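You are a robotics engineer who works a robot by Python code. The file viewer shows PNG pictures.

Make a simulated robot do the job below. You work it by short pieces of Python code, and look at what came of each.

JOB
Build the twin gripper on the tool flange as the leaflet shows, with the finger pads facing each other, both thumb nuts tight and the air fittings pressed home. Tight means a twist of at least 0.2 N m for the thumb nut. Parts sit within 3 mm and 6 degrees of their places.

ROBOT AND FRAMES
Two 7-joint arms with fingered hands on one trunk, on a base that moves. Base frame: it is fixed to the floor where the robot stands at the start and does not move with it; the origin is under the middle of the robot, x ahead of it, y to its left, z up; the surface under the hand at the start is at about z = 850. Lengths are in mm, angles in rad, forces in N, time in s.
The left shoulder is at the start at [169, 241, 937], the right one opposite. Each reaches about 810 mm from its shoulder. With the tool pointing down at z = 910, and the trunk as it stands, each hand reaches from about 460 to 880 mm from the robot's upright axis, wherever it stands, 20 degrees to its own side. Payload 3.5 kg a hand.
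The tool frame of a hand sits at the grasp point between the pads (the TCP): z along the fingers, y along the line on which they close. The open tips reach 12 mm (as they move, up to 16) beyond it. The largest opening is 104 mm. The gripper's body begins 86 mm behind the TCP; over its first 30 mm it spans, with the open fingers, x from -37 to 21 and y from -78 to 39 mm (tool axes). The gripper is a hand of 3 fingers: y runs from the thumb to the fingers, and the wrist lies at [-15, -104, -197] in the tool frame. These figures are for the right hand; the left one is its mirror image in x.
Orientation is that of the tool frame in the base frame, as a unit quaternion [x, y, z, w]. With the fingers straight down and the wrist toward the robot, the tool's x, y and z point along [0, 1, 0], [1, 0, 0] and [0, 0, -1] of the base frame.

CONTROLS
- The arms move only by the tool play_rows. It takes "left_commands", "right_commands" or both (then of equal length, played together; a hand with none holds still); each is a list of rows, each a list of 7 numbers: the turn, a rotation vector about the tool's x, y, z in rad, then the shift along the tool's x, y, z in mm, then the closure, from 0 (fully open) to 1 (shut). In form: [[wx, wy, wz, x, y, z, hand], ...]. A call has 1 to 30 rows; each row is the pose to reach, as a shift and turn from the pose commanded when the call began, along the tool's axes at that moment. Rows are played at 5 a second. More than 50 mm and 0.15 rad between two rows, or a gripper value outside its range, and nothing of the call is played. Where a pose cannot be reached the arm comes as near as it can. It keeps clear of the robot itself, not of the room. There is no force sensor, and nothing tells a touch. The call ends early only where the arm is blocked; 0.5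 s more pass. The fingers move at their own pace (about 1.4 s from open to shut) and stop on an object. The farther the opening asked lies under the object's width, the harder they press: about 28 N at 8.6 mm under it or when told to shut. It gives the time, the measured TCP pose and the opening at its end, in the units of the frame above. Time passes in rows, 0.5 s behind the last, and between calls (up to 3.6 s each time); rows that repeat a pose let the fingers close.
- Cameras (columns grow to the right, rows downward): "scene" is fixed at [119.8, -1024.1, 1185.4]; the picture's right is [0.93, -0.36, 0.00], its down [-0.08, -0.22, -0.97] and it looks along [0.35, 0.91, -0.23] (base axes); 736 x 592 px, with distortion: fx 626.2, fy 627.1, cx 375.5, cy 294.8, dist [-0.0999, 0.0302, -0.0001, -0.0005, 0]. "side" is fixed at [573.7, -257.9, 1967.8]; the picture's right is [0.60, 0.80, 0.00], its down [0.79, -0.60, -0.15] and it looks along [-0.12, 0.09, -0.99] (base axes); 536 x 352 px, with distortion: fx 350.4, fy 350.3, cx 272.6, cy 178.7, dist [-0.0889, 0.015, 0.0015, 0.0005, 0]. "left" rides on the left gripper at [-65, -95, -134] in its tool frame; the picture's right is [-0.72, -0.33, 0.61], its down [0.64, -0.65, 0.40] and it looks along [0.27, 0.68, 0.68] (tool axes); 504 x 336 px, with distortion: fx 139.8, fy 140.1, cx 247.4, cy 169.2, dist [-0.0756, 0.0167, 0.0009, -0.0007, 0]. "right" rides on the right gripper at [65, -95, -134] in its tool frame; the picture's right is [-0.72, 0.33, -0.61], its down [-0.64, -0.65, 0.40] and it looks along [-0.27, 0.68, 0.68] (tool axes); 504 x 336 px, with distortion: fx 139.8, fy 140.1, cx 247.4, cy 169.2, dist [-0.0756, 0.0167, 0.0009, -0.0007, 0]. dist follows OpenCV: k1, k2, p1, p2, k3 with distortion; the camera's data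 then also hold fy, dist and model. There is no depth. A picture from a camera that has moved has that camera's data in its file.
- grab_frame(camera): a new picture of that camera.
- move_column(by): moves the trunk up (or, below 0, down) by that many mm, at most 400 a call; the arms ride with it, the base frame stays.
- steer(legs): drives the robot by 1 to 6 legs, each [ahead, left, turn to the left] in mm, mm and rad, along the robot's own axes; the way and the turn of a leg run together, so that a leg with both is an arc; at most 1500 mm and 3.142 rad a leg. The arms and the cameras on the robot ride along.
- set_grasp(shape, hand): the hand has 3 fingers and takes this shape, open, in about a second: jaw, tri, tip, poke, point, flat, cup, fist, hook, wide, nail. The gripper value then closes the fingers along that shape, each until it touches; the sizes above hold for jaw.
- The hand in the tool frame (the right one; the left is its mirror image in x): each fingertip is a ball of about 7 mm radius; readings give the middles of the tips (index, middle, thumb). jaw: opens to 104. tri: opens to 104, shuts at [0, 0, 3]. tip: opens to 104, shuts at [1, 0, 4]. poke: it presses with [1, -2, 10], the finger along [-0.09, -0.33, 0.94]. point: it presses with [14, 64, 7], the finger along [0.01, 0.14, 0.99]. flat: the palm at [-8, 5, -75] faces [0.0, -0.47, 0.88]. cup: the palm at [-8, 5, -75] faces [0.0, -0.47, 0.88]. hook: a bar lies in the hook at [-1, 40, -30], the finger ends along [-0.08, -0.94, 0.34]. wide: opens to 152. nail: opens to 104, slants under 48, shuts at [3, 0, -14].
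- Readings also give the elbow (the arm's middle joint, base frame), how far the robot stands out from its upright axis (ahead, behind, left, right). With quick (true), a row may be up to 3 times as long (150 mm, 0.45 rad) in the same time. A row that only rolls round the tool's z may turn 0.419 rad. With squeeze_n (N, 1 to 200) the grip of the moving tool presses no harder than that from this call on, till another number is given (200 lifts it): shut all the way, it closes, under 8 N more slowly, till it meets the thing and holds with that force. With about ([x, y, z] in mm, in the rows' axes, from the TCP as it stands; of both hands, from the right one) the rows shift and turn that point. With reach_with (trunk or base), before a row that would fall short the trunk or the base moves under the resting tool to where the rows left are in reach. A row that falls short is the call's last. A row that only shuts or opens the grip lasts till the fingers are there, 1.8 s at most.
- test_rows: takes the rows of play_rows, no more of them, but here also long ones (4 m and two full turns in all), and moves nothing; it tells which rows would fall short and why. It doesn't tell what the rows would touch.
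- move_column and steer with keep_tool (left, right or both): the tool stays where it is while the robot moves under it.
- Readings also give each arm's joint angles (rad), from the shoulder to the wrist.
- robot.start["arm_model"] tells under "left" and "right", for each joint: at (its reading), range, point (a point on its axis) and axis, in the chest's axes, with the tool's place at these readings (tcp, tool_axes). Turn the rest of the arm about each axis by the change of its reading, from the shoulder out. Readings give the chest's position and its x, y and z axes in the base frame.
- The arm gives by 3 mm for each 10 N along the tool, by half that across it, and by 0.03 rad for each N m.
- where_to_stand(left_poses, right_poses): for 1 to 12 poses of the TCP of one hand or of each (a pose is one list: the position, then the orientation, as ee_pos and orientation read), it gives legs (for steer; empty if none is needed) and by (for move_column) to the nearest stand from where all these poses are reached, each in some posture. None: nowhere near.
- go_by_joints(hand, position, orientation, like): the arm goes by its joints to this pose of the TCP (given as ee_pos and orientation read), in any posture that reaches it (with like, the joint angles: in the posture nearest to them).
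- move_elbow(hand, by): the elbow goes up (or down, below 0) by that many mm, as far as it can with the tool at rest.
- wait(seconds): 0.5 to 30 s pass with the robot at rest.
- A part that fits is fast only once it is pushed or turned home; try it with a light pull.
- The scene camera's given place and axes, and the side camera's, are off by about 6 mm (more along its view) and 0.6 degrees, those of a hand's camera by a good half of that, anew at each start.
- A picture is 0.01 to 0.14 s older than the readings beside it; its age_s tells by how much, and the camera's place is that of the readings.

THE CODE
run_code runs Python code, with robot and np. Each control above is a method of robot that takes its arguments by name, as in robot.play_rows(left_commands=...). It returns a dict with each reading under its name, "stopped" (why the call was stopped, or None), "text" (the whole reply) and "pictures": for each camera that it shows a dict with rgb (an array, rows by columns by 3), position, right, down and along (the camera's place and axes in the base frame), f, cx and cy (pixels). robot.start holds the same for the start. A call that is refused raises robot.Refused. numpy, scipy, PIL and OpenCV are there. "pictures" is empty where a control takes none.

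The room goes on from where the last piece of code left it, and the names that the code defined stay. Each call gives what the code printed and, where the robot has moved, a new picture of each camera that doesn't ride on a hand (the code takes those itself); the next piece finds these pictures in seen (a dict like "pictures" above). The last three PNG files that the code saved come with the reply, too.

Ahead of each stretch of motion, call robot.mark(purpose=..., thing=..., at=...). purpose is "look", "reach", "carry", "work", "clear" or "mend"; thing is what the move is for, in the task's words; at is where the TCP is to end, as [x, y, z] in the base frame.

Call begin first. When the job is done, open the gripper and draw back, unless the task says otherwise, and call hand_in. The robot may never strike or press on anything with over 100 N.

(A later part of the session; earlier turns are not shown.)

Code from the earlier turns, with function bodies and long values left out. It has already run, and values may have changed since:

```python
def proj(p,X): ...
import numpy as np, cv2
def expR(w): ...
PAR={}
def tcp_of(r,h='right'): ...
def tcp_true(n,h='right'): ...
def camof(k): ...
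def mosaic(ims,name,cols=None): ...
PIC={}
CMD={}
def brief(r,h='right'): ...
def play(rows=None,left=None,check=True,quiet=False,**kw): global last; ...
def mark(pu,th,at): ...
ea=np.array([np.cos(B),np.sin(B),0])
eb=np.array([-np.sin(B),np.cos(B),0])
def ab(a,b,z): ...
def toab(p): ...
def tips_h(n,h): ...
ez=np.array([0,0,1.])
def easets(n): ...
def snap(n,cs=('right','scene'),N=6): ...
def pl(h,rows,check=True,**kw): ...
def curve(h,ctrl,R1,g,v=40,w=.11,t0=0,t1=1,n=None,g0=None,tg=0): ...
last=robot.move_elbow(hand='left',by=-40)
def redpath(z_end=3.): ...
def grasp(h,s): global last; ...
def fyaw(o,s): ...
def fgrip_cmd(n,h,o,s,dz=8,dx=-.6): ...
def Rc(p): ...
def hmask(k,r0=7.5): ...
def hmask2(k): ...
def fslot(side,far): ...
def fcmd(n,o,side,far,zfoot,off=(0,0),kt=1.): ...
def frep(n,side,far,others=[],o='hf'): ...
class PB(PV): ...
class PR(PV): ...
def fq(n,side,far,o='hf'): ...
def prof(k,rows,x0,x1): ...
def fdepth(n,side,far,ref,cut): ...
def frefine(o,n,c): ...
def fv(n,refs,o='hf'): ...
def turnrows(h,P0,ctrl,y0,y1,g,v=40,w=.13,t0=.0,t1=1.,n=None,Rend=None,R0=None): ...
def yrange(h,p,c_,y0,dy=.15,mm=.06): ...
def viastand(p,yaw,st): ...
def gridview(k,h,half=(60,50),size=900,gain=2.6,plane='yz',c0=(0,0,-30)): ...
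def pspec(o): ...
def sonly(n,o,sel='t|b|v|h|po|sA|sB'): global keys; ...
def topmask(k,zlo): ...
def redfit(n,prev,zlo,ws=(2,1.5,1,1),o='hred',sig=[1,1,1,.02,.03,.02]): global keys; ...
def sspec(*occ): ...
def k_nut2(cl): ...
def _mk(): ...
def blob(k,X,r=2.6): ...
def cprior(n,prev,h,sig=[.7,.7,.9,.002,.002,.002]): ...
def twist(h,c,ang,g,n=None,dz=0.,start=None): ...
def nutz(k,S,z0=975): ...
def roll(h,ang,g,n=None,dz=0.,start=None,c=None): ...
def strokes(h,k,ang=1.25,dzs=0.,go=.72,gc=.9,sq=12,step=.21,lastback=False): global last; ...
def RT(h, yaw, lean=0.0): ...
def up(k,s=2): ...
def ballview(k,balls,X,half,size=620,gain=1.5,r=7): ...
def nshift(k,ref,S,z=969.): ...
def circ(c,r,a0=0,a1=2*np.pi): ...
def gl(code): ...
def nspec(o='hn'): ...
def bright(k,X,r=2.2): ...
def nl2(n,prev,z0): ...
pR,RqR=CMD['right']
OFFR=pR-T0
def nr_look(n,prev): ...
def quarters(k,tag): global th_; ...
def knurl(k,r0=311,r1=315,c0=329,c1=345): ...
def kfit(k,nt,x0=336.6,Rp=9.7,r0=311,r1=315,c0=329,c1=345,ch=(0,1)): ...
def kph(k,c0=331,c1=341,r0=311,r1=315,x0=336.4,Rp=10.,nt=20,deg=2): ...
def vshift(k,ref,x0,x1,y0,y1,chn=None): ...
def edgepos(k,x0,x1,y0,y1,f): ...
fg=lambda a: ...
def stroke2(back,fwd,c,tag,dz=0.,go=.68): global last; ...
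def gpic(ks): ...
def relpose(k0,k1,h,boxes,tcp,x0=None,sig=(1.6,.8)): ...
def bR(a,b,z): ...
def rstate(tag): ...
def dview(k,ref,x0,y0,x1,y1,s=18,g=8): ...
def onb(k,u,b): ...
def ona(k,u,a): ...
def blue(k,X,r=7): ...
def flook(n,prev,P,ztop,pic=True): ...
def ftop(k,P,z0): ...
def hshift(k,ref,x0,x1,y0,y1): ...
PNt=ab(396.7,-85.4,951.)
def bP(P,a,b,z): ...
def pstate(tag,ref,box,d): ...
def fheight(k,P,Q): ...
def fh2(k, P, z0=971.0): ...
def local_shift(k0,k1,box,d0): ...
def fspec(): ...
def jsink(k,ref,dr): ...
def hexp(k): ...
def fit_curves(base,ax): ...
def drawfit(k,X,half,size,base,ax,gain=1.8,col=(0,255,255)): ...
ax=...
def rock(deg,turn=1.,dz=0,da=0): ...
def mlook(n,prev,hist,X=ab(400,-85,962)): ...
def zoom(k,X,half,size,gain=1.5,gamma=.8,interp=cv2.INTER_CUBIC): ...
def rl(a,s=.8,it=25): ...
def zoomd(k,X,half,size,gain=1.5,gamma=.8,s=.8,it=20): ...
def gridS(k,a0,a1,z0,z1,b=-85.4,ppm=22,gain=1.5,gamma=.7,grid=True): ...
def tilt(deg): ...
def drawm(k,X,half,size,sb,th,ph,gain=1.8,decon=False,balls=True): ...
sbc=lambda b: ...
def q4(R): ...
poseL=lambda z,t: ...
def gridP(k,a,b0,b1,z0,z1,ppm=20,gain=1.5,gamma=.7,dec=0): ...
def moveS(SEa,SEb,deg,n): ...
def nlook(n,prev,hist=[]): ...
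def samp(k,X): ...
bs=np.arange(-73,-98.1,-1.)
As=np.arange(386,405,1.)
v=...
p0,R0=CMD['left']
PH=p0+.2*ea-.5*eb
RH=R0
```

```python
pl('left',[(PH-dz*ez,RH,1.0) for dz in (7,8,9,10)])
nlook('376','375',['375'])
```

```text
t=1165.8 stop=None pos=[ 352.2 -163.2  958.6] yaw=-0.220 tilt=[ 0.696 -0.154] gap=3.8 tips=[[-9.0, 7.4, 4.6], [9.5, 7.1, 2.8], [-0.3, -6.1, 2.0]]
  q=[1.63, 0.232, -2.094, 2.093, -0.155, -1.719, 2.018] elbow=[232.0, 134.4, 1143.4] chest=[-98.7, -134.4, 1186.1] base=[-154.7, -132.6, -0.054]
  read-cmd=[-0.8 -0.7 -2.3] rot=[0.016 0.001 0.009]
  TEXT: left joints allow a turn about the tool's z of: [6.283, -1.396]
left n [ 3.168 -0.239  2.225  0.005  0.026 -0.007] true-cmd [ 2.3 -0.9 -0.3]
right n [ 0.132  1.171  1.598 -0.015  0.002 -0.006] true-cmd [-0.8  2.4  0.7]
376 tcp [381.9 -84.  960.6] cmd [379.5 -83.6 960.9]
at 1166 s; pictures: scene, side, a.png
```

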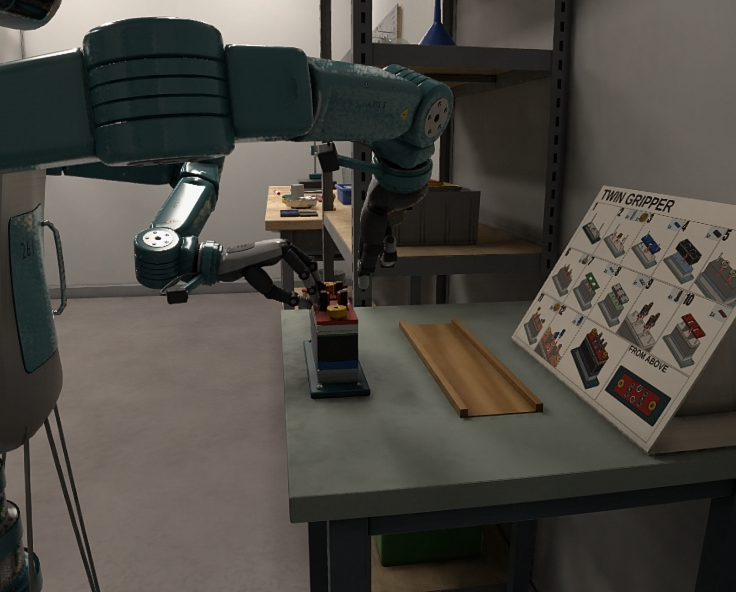

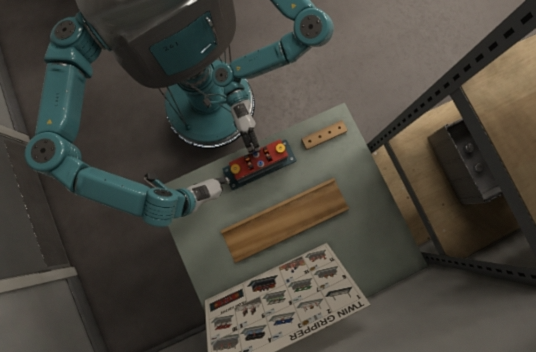

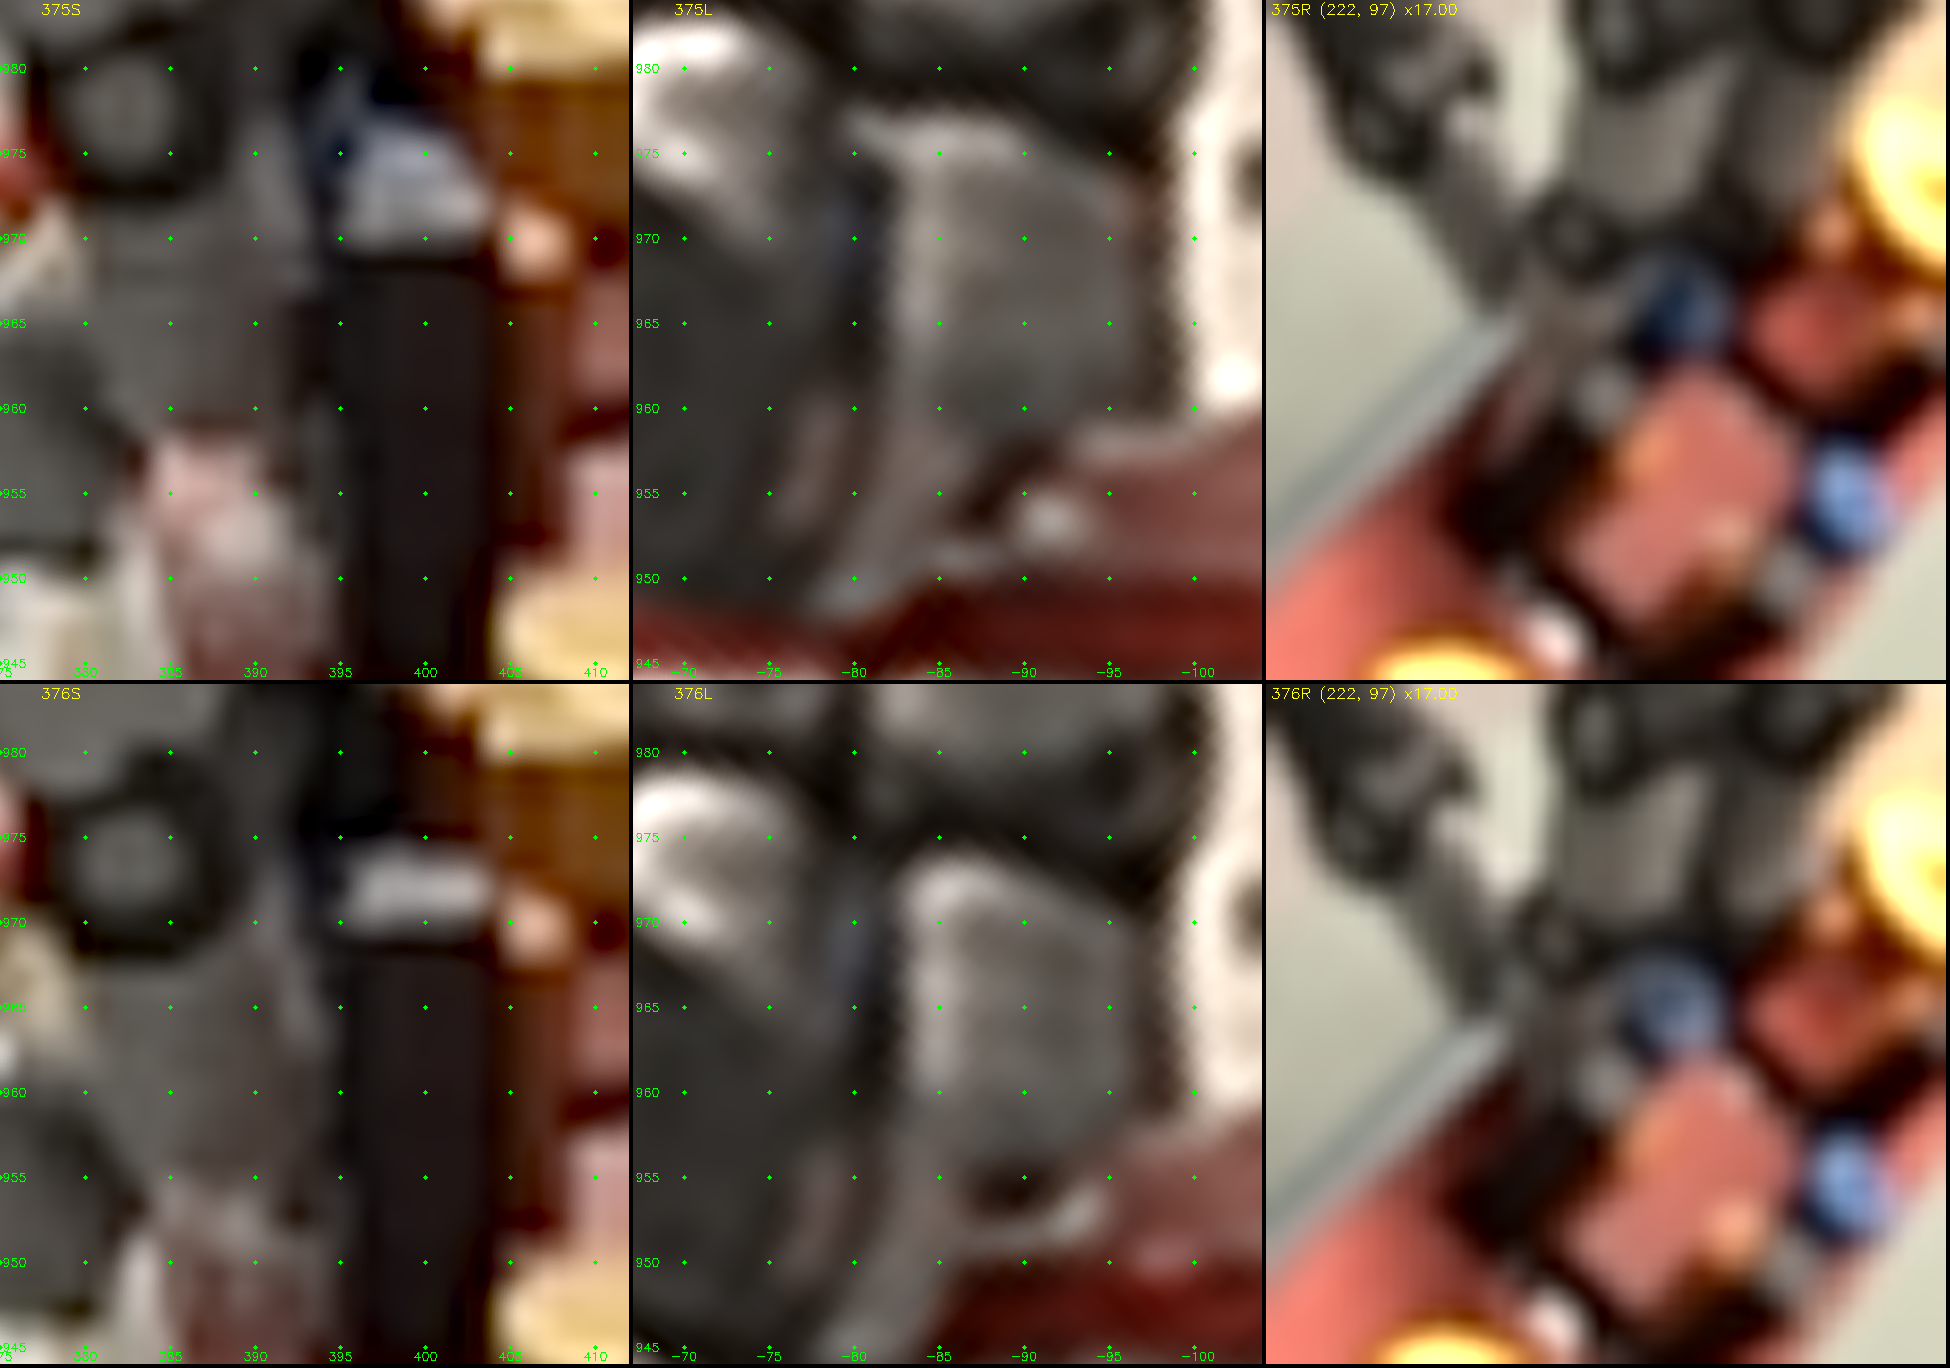

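```python
p0=CMD['left'][0].copy()
mark('clear','second air fitting',tcp_true('376','left')[0]-30*ea)
pl('left',[(p0-d*ea-z*ez,RH,1.0) for d,z in ((.7,.2),(1.5,.4),(2.3,.6),(3.1,.8),(4,1))])
nlook('377','376',['376'])
```

```text
t=1167.1 stop=None pos=[ 350.5 -163.3  957. ] yaw=-0.218 tilt=[ 0.697 -0.155] gap=3.8 tips=[[-9.1, 7.7, 4.8], [9.5, 7.1, 2.8], [-0.3, -6.1, 2.0]]
  q=[1.623, 0.23, -2.098, 2.1, -0.162, -1.731, 2.018] elbow=[230.2, 135.6, 1142.2] chest=[-98.4, -134.4, 1186.1] base=[-154.7, -132.6, -0.054]
  read-cmd=[ 1.4 -1.7 -2.9] rot=[ 0.014 -0.001  0.01 ]
  TEXT: left joints allow a turn about the tool's z of: [6.283, -0.524]
left n [ 1.962  0.422  2.576  0.006  0.025 -0.007] true-cmd [ 3.2 -0.5 -0.4]
right n [-0.093  0.86   1.408 -0.014  0.001 -0.006] true-cmd [-0.9  2.1  0.4]
377 tcp [378.8 -83.4 959.5] cmd [375.5 -83.6 959.9]
at 1167 s; pictures: scene, side, a.png
```

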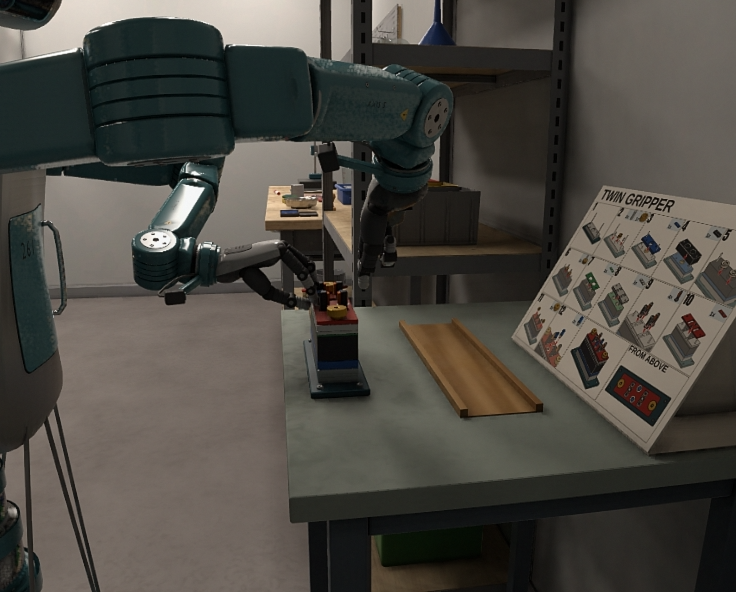

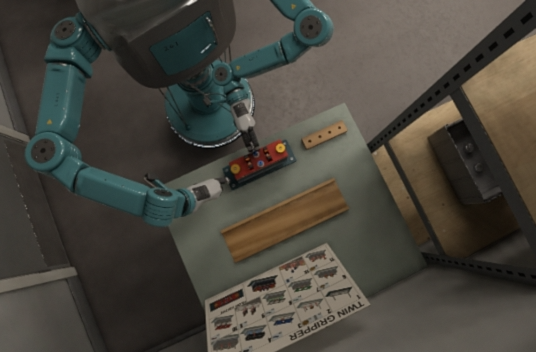

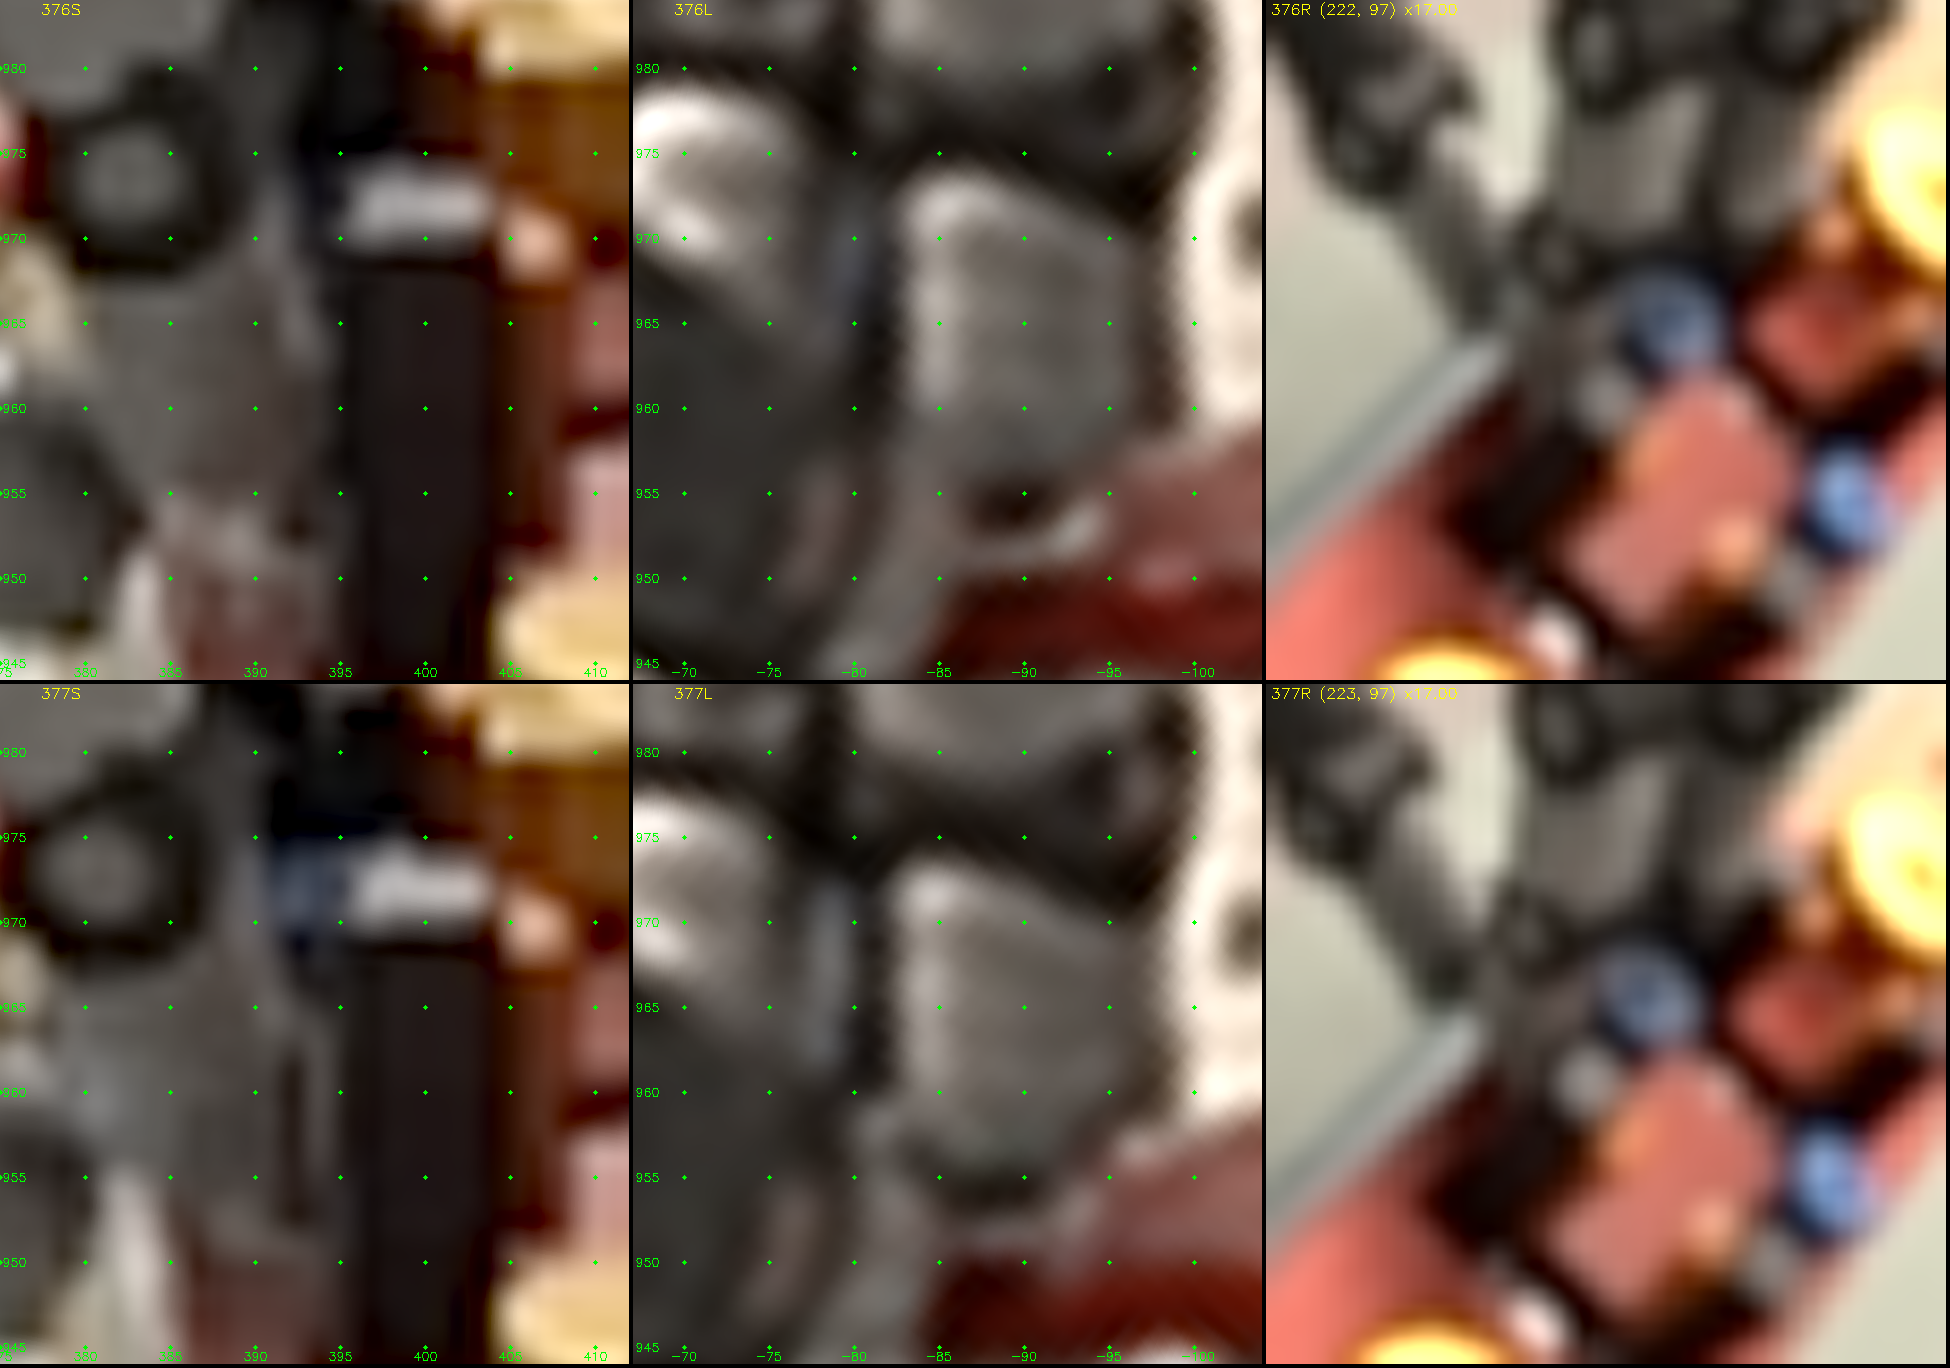

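```python
p0=CMD['left'][0].copy()
Lr=[(p0-d*ea+z*ez,RH,1.0) for d,z in ((1,0),(2.2,0),(3.8,.2),(6,.6))]+[(p0-(6+24*f)*ea+(.6+7*f)*ez+14*f*eb,RH,1.0) for f in (.15,.35,.58,.8,.95,1)]
HV=bP(PNt,.6,0,988)
Rr=curve('right',[bP(PNt,20,-45,1012),bP(PNt,.6,0,1022),HV],RqR,0,n=13)
print([(toab(r[0]-OFFR)).round().tolist() for r in Rr])
mark('reach','second air fitting',HV)
play(Rr,left=Lr,check=True,quiet=True); brief(last); brief(last,'left')
nlook('378','377')
print([toab(t).round(1) for t in tips_h('378','right')])
mosaic([gridS('378S',375,425,944,1005,ppm=14,gain=1.5,gamma=.65),gridP('378L',396.7,-115,-60,944,1005,14,1.3,.7,20)],'b.png')
```

```text
[[443.0, -186.0, 1006.0], [438.0, -176.0, 1007.0], [434.0, -167.0, 1008.0], [429.0, -157.0, 1009.0], [425.0, -147.0, 1010.0], [420.0, -137.0, 1011.0], [416.0, -128.0, 1012.0], [412.0, -118.0, 1012.0], [407.0, -108.0, 1011.0], [403.0, -98.0, 1009.0], [399.0, -90.0, 1003.0], [398.0, -86.0, 993.0], [397.0, -85.0, 988.0]]
t=1170.7 stop=None pos=[ 372.  -231.8  993.9] yaw=1.356 tilt=[-0.017 -0.117] gap=0.1 tips=[[14.2, 63.3, -0.1], [-9.6, -7.4, -57.3], [16.9, 31.0, -27.0]]
  q=[1.848, 0.529, -1.705, 1.503, 1.937, -1.037, -0.522] elbow=[177.2, -513.6, 1216.3] chest=[-99.1, -133.1, 1185.9] base=[-154.7, -132.6, -0.054]
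  read-cmd=[ 1.1  2.  -1.5] rot=[ 0.002 -0.004 -0.016]
  TEXT: left joints allow a turn about the tool's z of: [6.283, -1.222] | right joints allow a turn about the tool's z of: [3.491, -1.222]
t=1170.7 stop=None pos=[ 324.9 -143.4  964.7] yaw=-0.225 tilt=[ 0.694 -0.154] gap=0.2 tips=[[-8.1, 2.9, 3.7], [9.2, 3.8, 3.3], [-0.1, -5.5, 2.6]]
  q=[1.641, 0.265, -2.121, 2.238, -0.175, -1.831, 2.012] elbow=[231.5, 147.3, 1144.7] chest=[-99.1, -133.1, 1185.9] base=[-154.7, -132.6, -0.054]
  read-cmd=[ 2.1 -1.8 -2.8] rot=[0.018 0.002 0.007]
  TEXT: left joints allow a turn about the tool's z of: [6.283, -1.222] | right joints allow a turn about the tool's z of: [3.491, -1.222]
left n [ 1.577  0.471  2.849  0.001  0.015 -0.005] true-cmd [ 2.6 -0.9 -0.2]
right n [-0.937 -0.579  2.826 -0.014  0.002 -0.007] true-cmd [0.5 1.8 0.8]
378 tcp [348.3 -70.  967.3] cmd [345.5 -69.6 967.5]
[array([398.5, -84.8, 987.9]), array([ 421.3, -147.6, 1054. ]), array([ 395.3, -113.3, 1018.7])]
at 1171 s; pictures: scene, side, a.png, b.png
```

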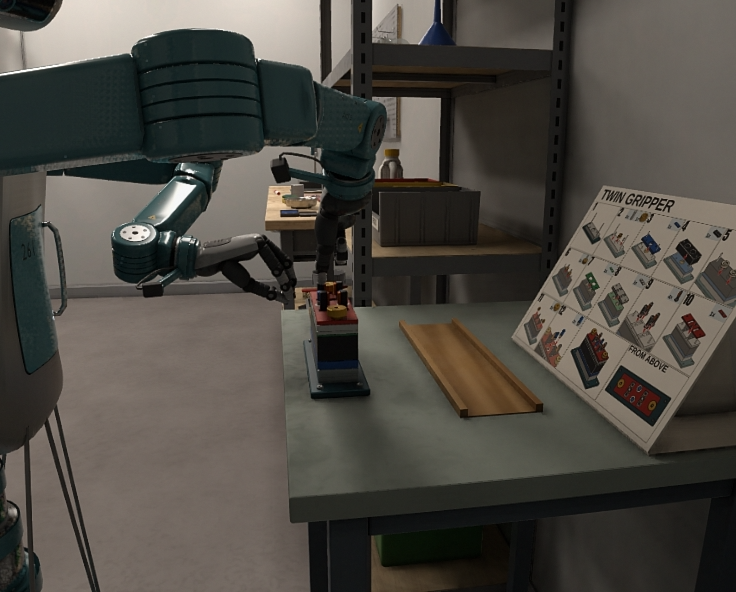

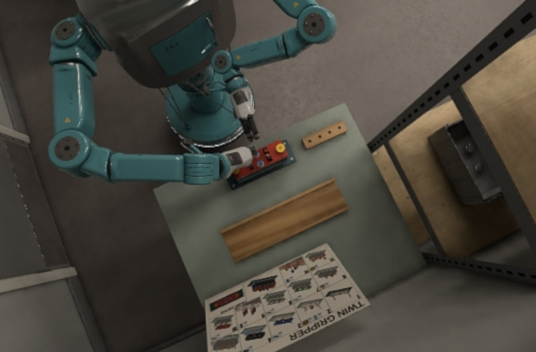

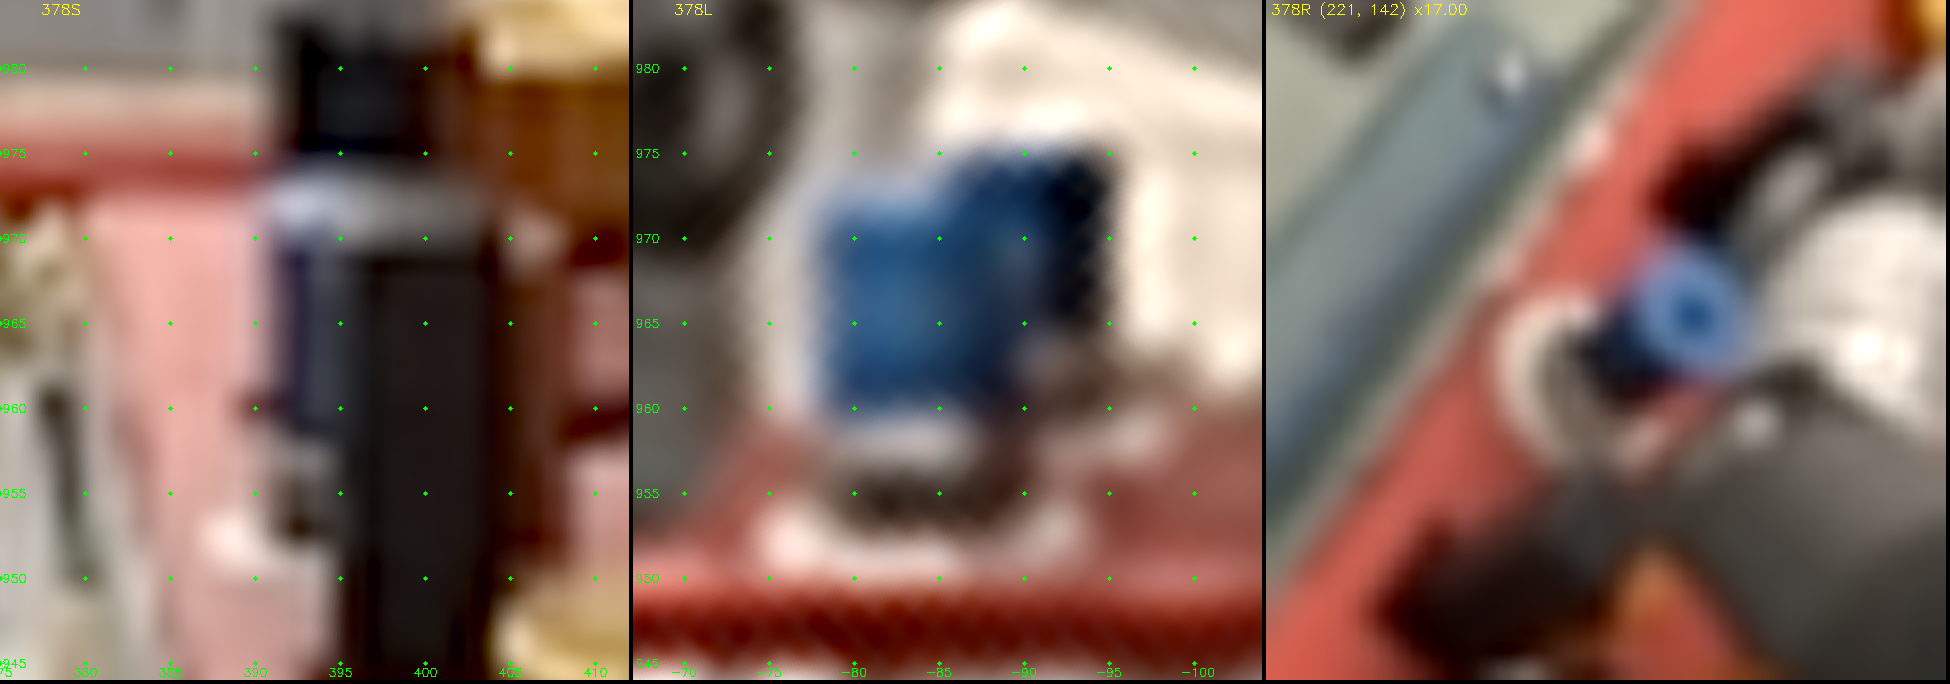

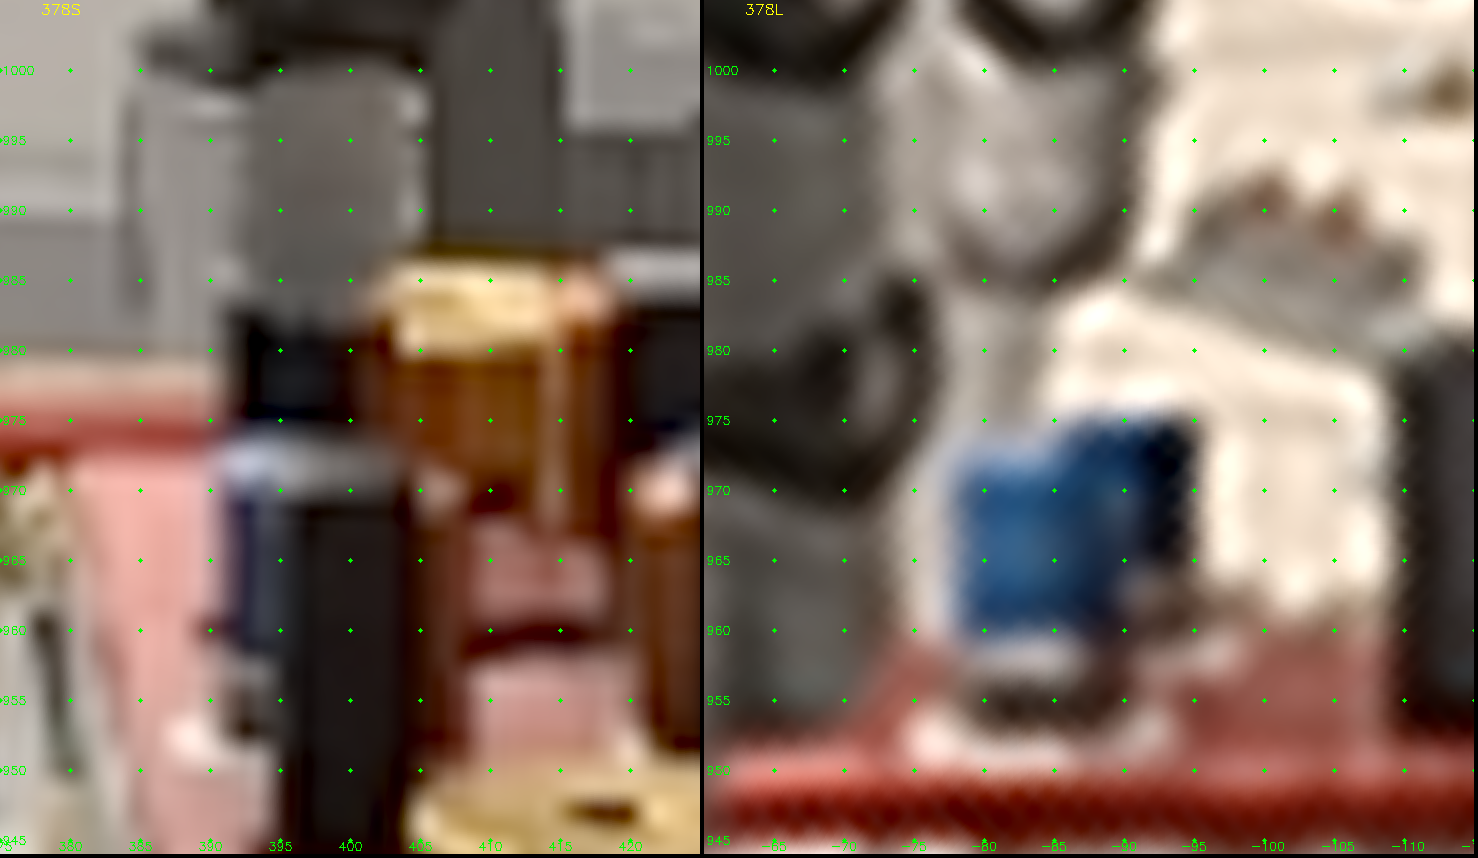

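```python
TIP0=np.array(last['right_fingertips'][0],float); DD=PAR['n:378:right'].copy(); e0=toab(tcp_of(last,'right')[0])-toab(CMD['right'][0])
HV2=HV-1.3*ea-.5*eb; RR=CMD['right'][1]
mark('work','second air fitting',HV2-12*ez)
def zprof(k,b0,b1,zs,a=396.7):
    return np.array([samp(k,np.array([ab(a,b,z) for b in np.linspace(b0,b1,6)])).mean(0) for z in zs])
def pl2(tag,d):
    snap(tag,('left','right','scene'),N=16)
    for h in ('left','right'): cprior(tag,'378',h)
    p,R=tcp_of(last,'right'); ball=p+DD[:3]+expR(DD[3:])@R@np.array(last['right_fingertips'][0])
    print(tag,'push',d,'finger',(np.array(last['right_fingertips'][0])-TIP0).round(1),'arm',(toab(p)-toab(CMD['right'][0])-e0).round(1),'ball',toab(ball).round(1))
pl('right',[(HV+min(1,2*f)*(HV2-HV)-10.8*f*ez,RR,0) for f in easets(5)])
pl2('3790',0)
pl('right',[(HV2-(10.3+d)*ez,RR,0) for d in (3,6,9,12)])
pl2('3791',12)
def pview(ks):
    mosaic([gridS(k+'S',382,412,946,996,ppm=14,gain=1.5,gamma=.65) for k in ks]+[gridP(k+'L',396.7,-100,-70,946,996,14,1.3,.7,20) for k in ks],'a.png',len(ks))
pview(['378','3790','3791'])
```

```text
t=1171.9 stop=None pos=[ 370.2 -232.8  983.9] yaw=1.356 tilt=[-0.017 -0.117] gap=0.1 tips=[[14.2, 63.3, -0.1], [-9.6, -7.4, -57.3], [16.9, 31.0, -27.0]]
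  q=[1.843, 0.531, -1.733, 1.508, 1.939, -1.007, -0.531] elbow=[173.9, -516.7, 1214.0] chest=[-99.0, -133.2, 1186.0] base=[-154.7, -132.6, -0.054]
  read-cmd=[ 0.7  1.2 -0.7] rot=[ 0.002 -0.004 -0.016]
  TEXT: right joints allow a turn about the tool's z of: [3.491, -1.222]
3790 push 0 finger [0. 0. 0.] arm [-0.2 -0.9  0.8] ball [396.7 -86.6 978.3]
t=1173.2 stop=None pos=[ 371.1 -229.3  978.9] yaw=1.356 tilt=[-0.012 -0.089] gap=0.1 tips=[[13.8, 66.0, -0.5], [-9.6, -7.4, -57.3], [16.9, 31.0, -27.0]]
  q=[1.82, 0.538, -1.723, 1.51, 1.937, -0.983, -0.545] elbow=[173.2, -521.0, 1209.3] chest=[-100.1, -133.6, 1185.1] base=[-154.7, -132.6, -0.054]
  read-cmd=[1.6 4.7 5.8] rot=[ 0.03  -0.009 -0.016]
  TEXT: right joints allow a turn about the tool's z of: [3.491, -1.222]
3791 push 12 finger [-0.4  2.7 -0.4] arm [-0.1  2.7  7.3] ball [397.3 -80.1 975.2]
at 1174 s; pictures: scene, side, a.png
```

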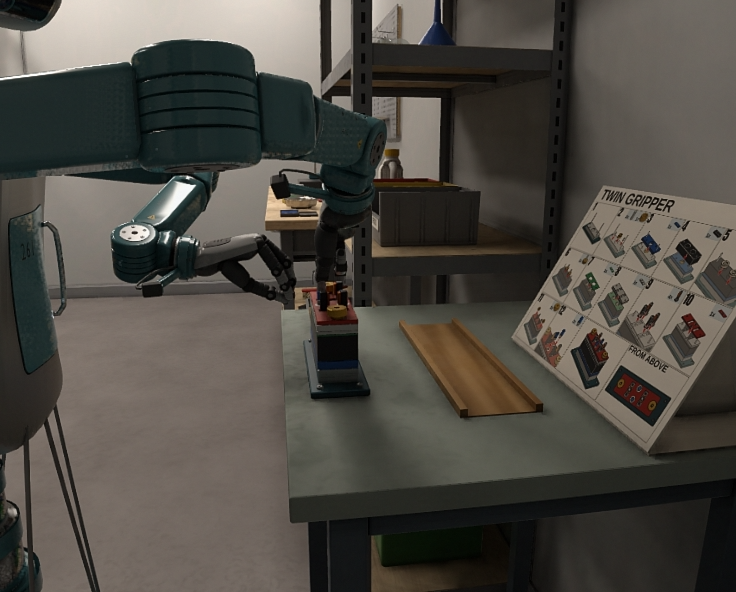

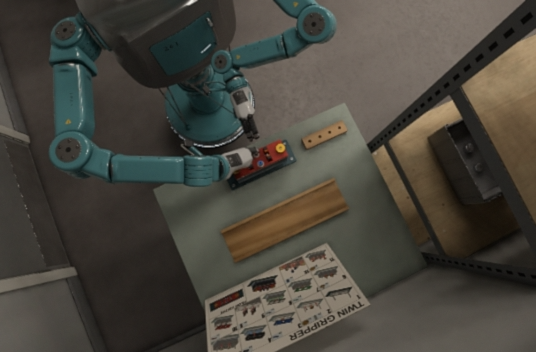

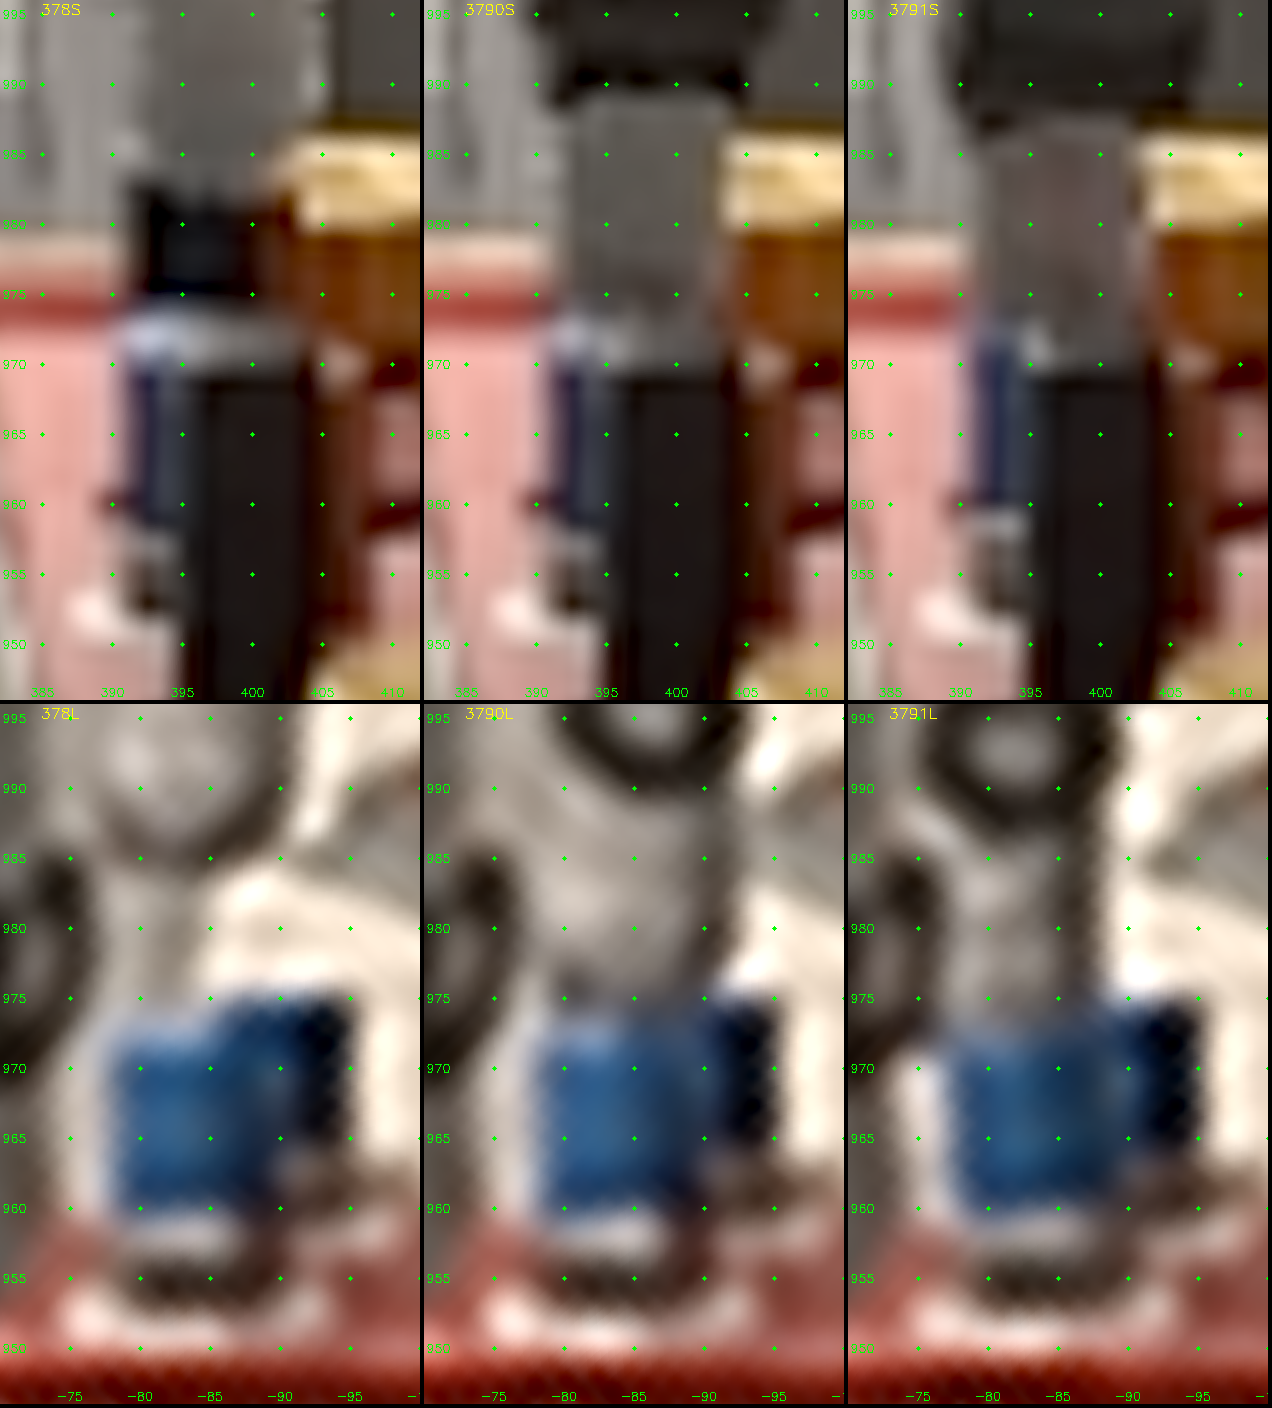

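```python
pl('right',[(HV2-22.3*ez-d*eb,RR,0) for d in (1.5,3,4.5)])
pl2('3792',12)
pview(['378','3791','3792'])
```

```text
t=1174.6 stop=None pos=[ 369.6 -232.6  978.8] yaw=1.354 tilt=[-0.009 -0.087] gap=0.1 tips=[[14.5, 64.4, -1.1], [-9.6, -7.4, -57.3], [16.9, 31.0, -27.0]]
  q=[1.819, 0.55, -1.721, 1.522, 1.934, -0.981, -0.543] elbow=[171.2, -523.3, 1206.7] chest=[-99.9, -133.2, 1185.0] base=[-154.7, -132.6, -0.054]
  read-cmd=[1.  5.8 5.7] rot=[ 0.032 -0.011 -0.018]
  TEXT: right joints allow a turn about the tool's z of: [3.491, -1.396]
3792 push 12 finger [ 0.3  1.1 -1. ] arm [-0.9  3.7  7.2] ball [395.9 -85.1 976. ]
at 1175 s; pictures: scene, side, a.png
```

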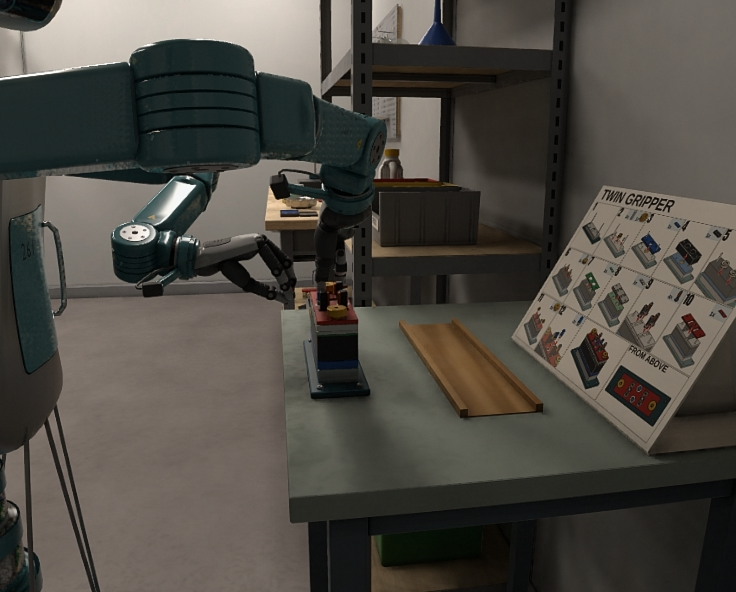

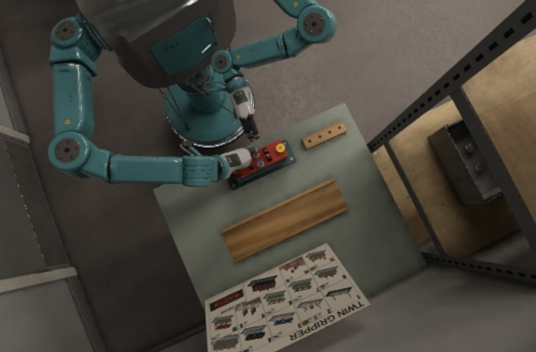

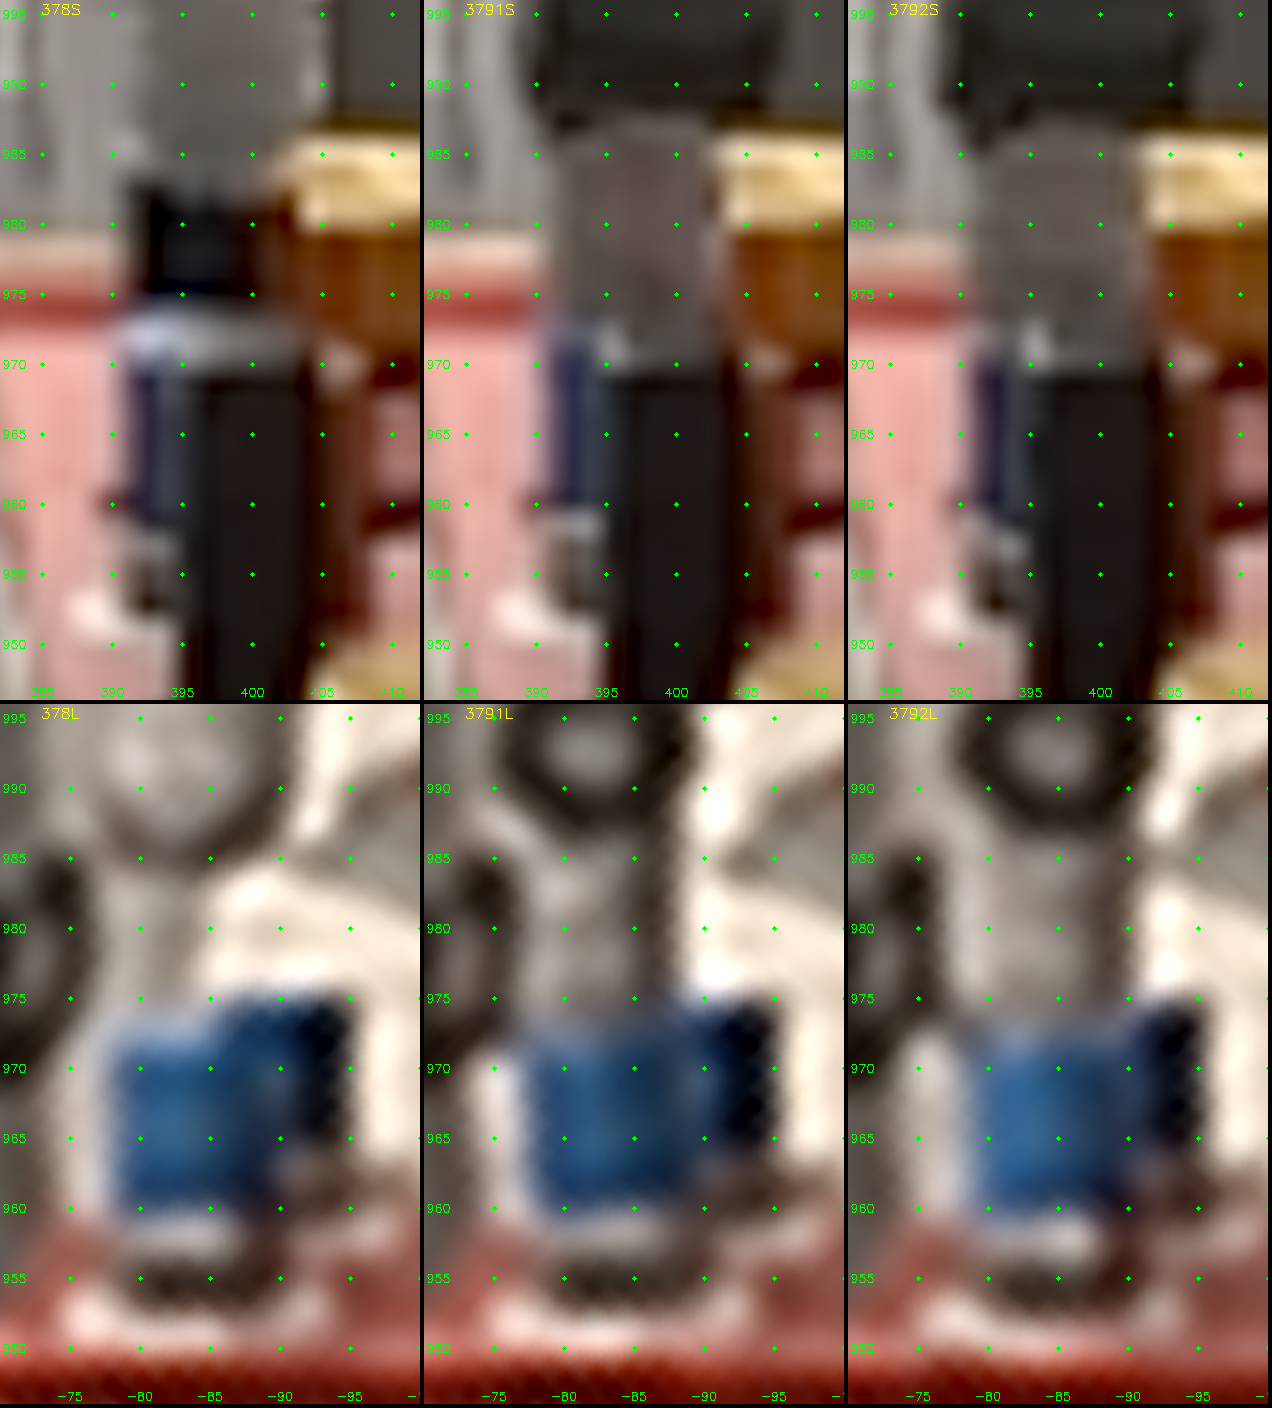

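```python
pl('right',[(HV2-(10.3+d)*ez-(4.5+.4*(d-12))*eb+.03*d*ea,RR,0) for d in (14.5,17,19.5,21)])
pl2('3793',21)
pview(['378','3792','3793'])
for k in ('378','3790','3791','3792','3793'):
    zs=np.arange(950,964,1.); v=zprof(k+'L',-81,-86,zs); print(k,v[:,0].round().astype(int),samp(k+'S',np.array([ab(392.5,-85.4,z) for z in zs]))[:,0].round().astype(int))
```

```text
t=1175.9 stop=None pos=[ 370.6 -233.3  973.9] yaw=1.352 tilt=[-0.007 -0.062] gap=0.1 tips=[[15.0, 65.9, -1.3], [-9.6, -7.4, -57.3], [16.9, 31.0, -27.0]]
  q=[1.798, 0.569, -1.712, 1.527, 1.937, -0.962, -0.562] elbow=[168.2, -530.1, 1201.5] chest=[-101.1, -132.7, 1185.6] base=[-154.7, -132.6, -0.054]
  read-cmd=[2.2 8.7 9.8] rot=[ 0.058 -0.013 -0.02 ]
  TEXT: right joints allow a turn about the tool's z of: [3.665, -1.396]
3793 push 21 finger [ 0.8  2.6 -1.2] arm [-0.3  6.8 11.3] ball [396.7 -83.9 972.9]
378 [114 117 101  74  53  48  57  69  74  66  48  29  19  16] [106  94  42  11  22  27  43  58  34  11  10  11  13  13]
3790 [121 123 105  77  55  51  61  74  79  70  51  31  21  17] [111  99  45  11  23  27  43  58  34  11  10  11  13  14]
3791 [122 125 107  78  54  46  52  61  67  63  47  29  17  13] [116 112  61  23  26  31  37  38  64  58  19  10  12  12]
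3792 [119 114  94  69  54  55  64  75  78  67  49  31  23  20] [100  84  37   9  18  24  40  56  44  23   9   7  10  12]
3793 [123 119  97  70  53  52  63  74  77  68  50  32  23  20] [97 81 37 11 20 24 42 61 39 15 10  9 11 11]
at 1176 s; pictures: scene, side, a.png
```

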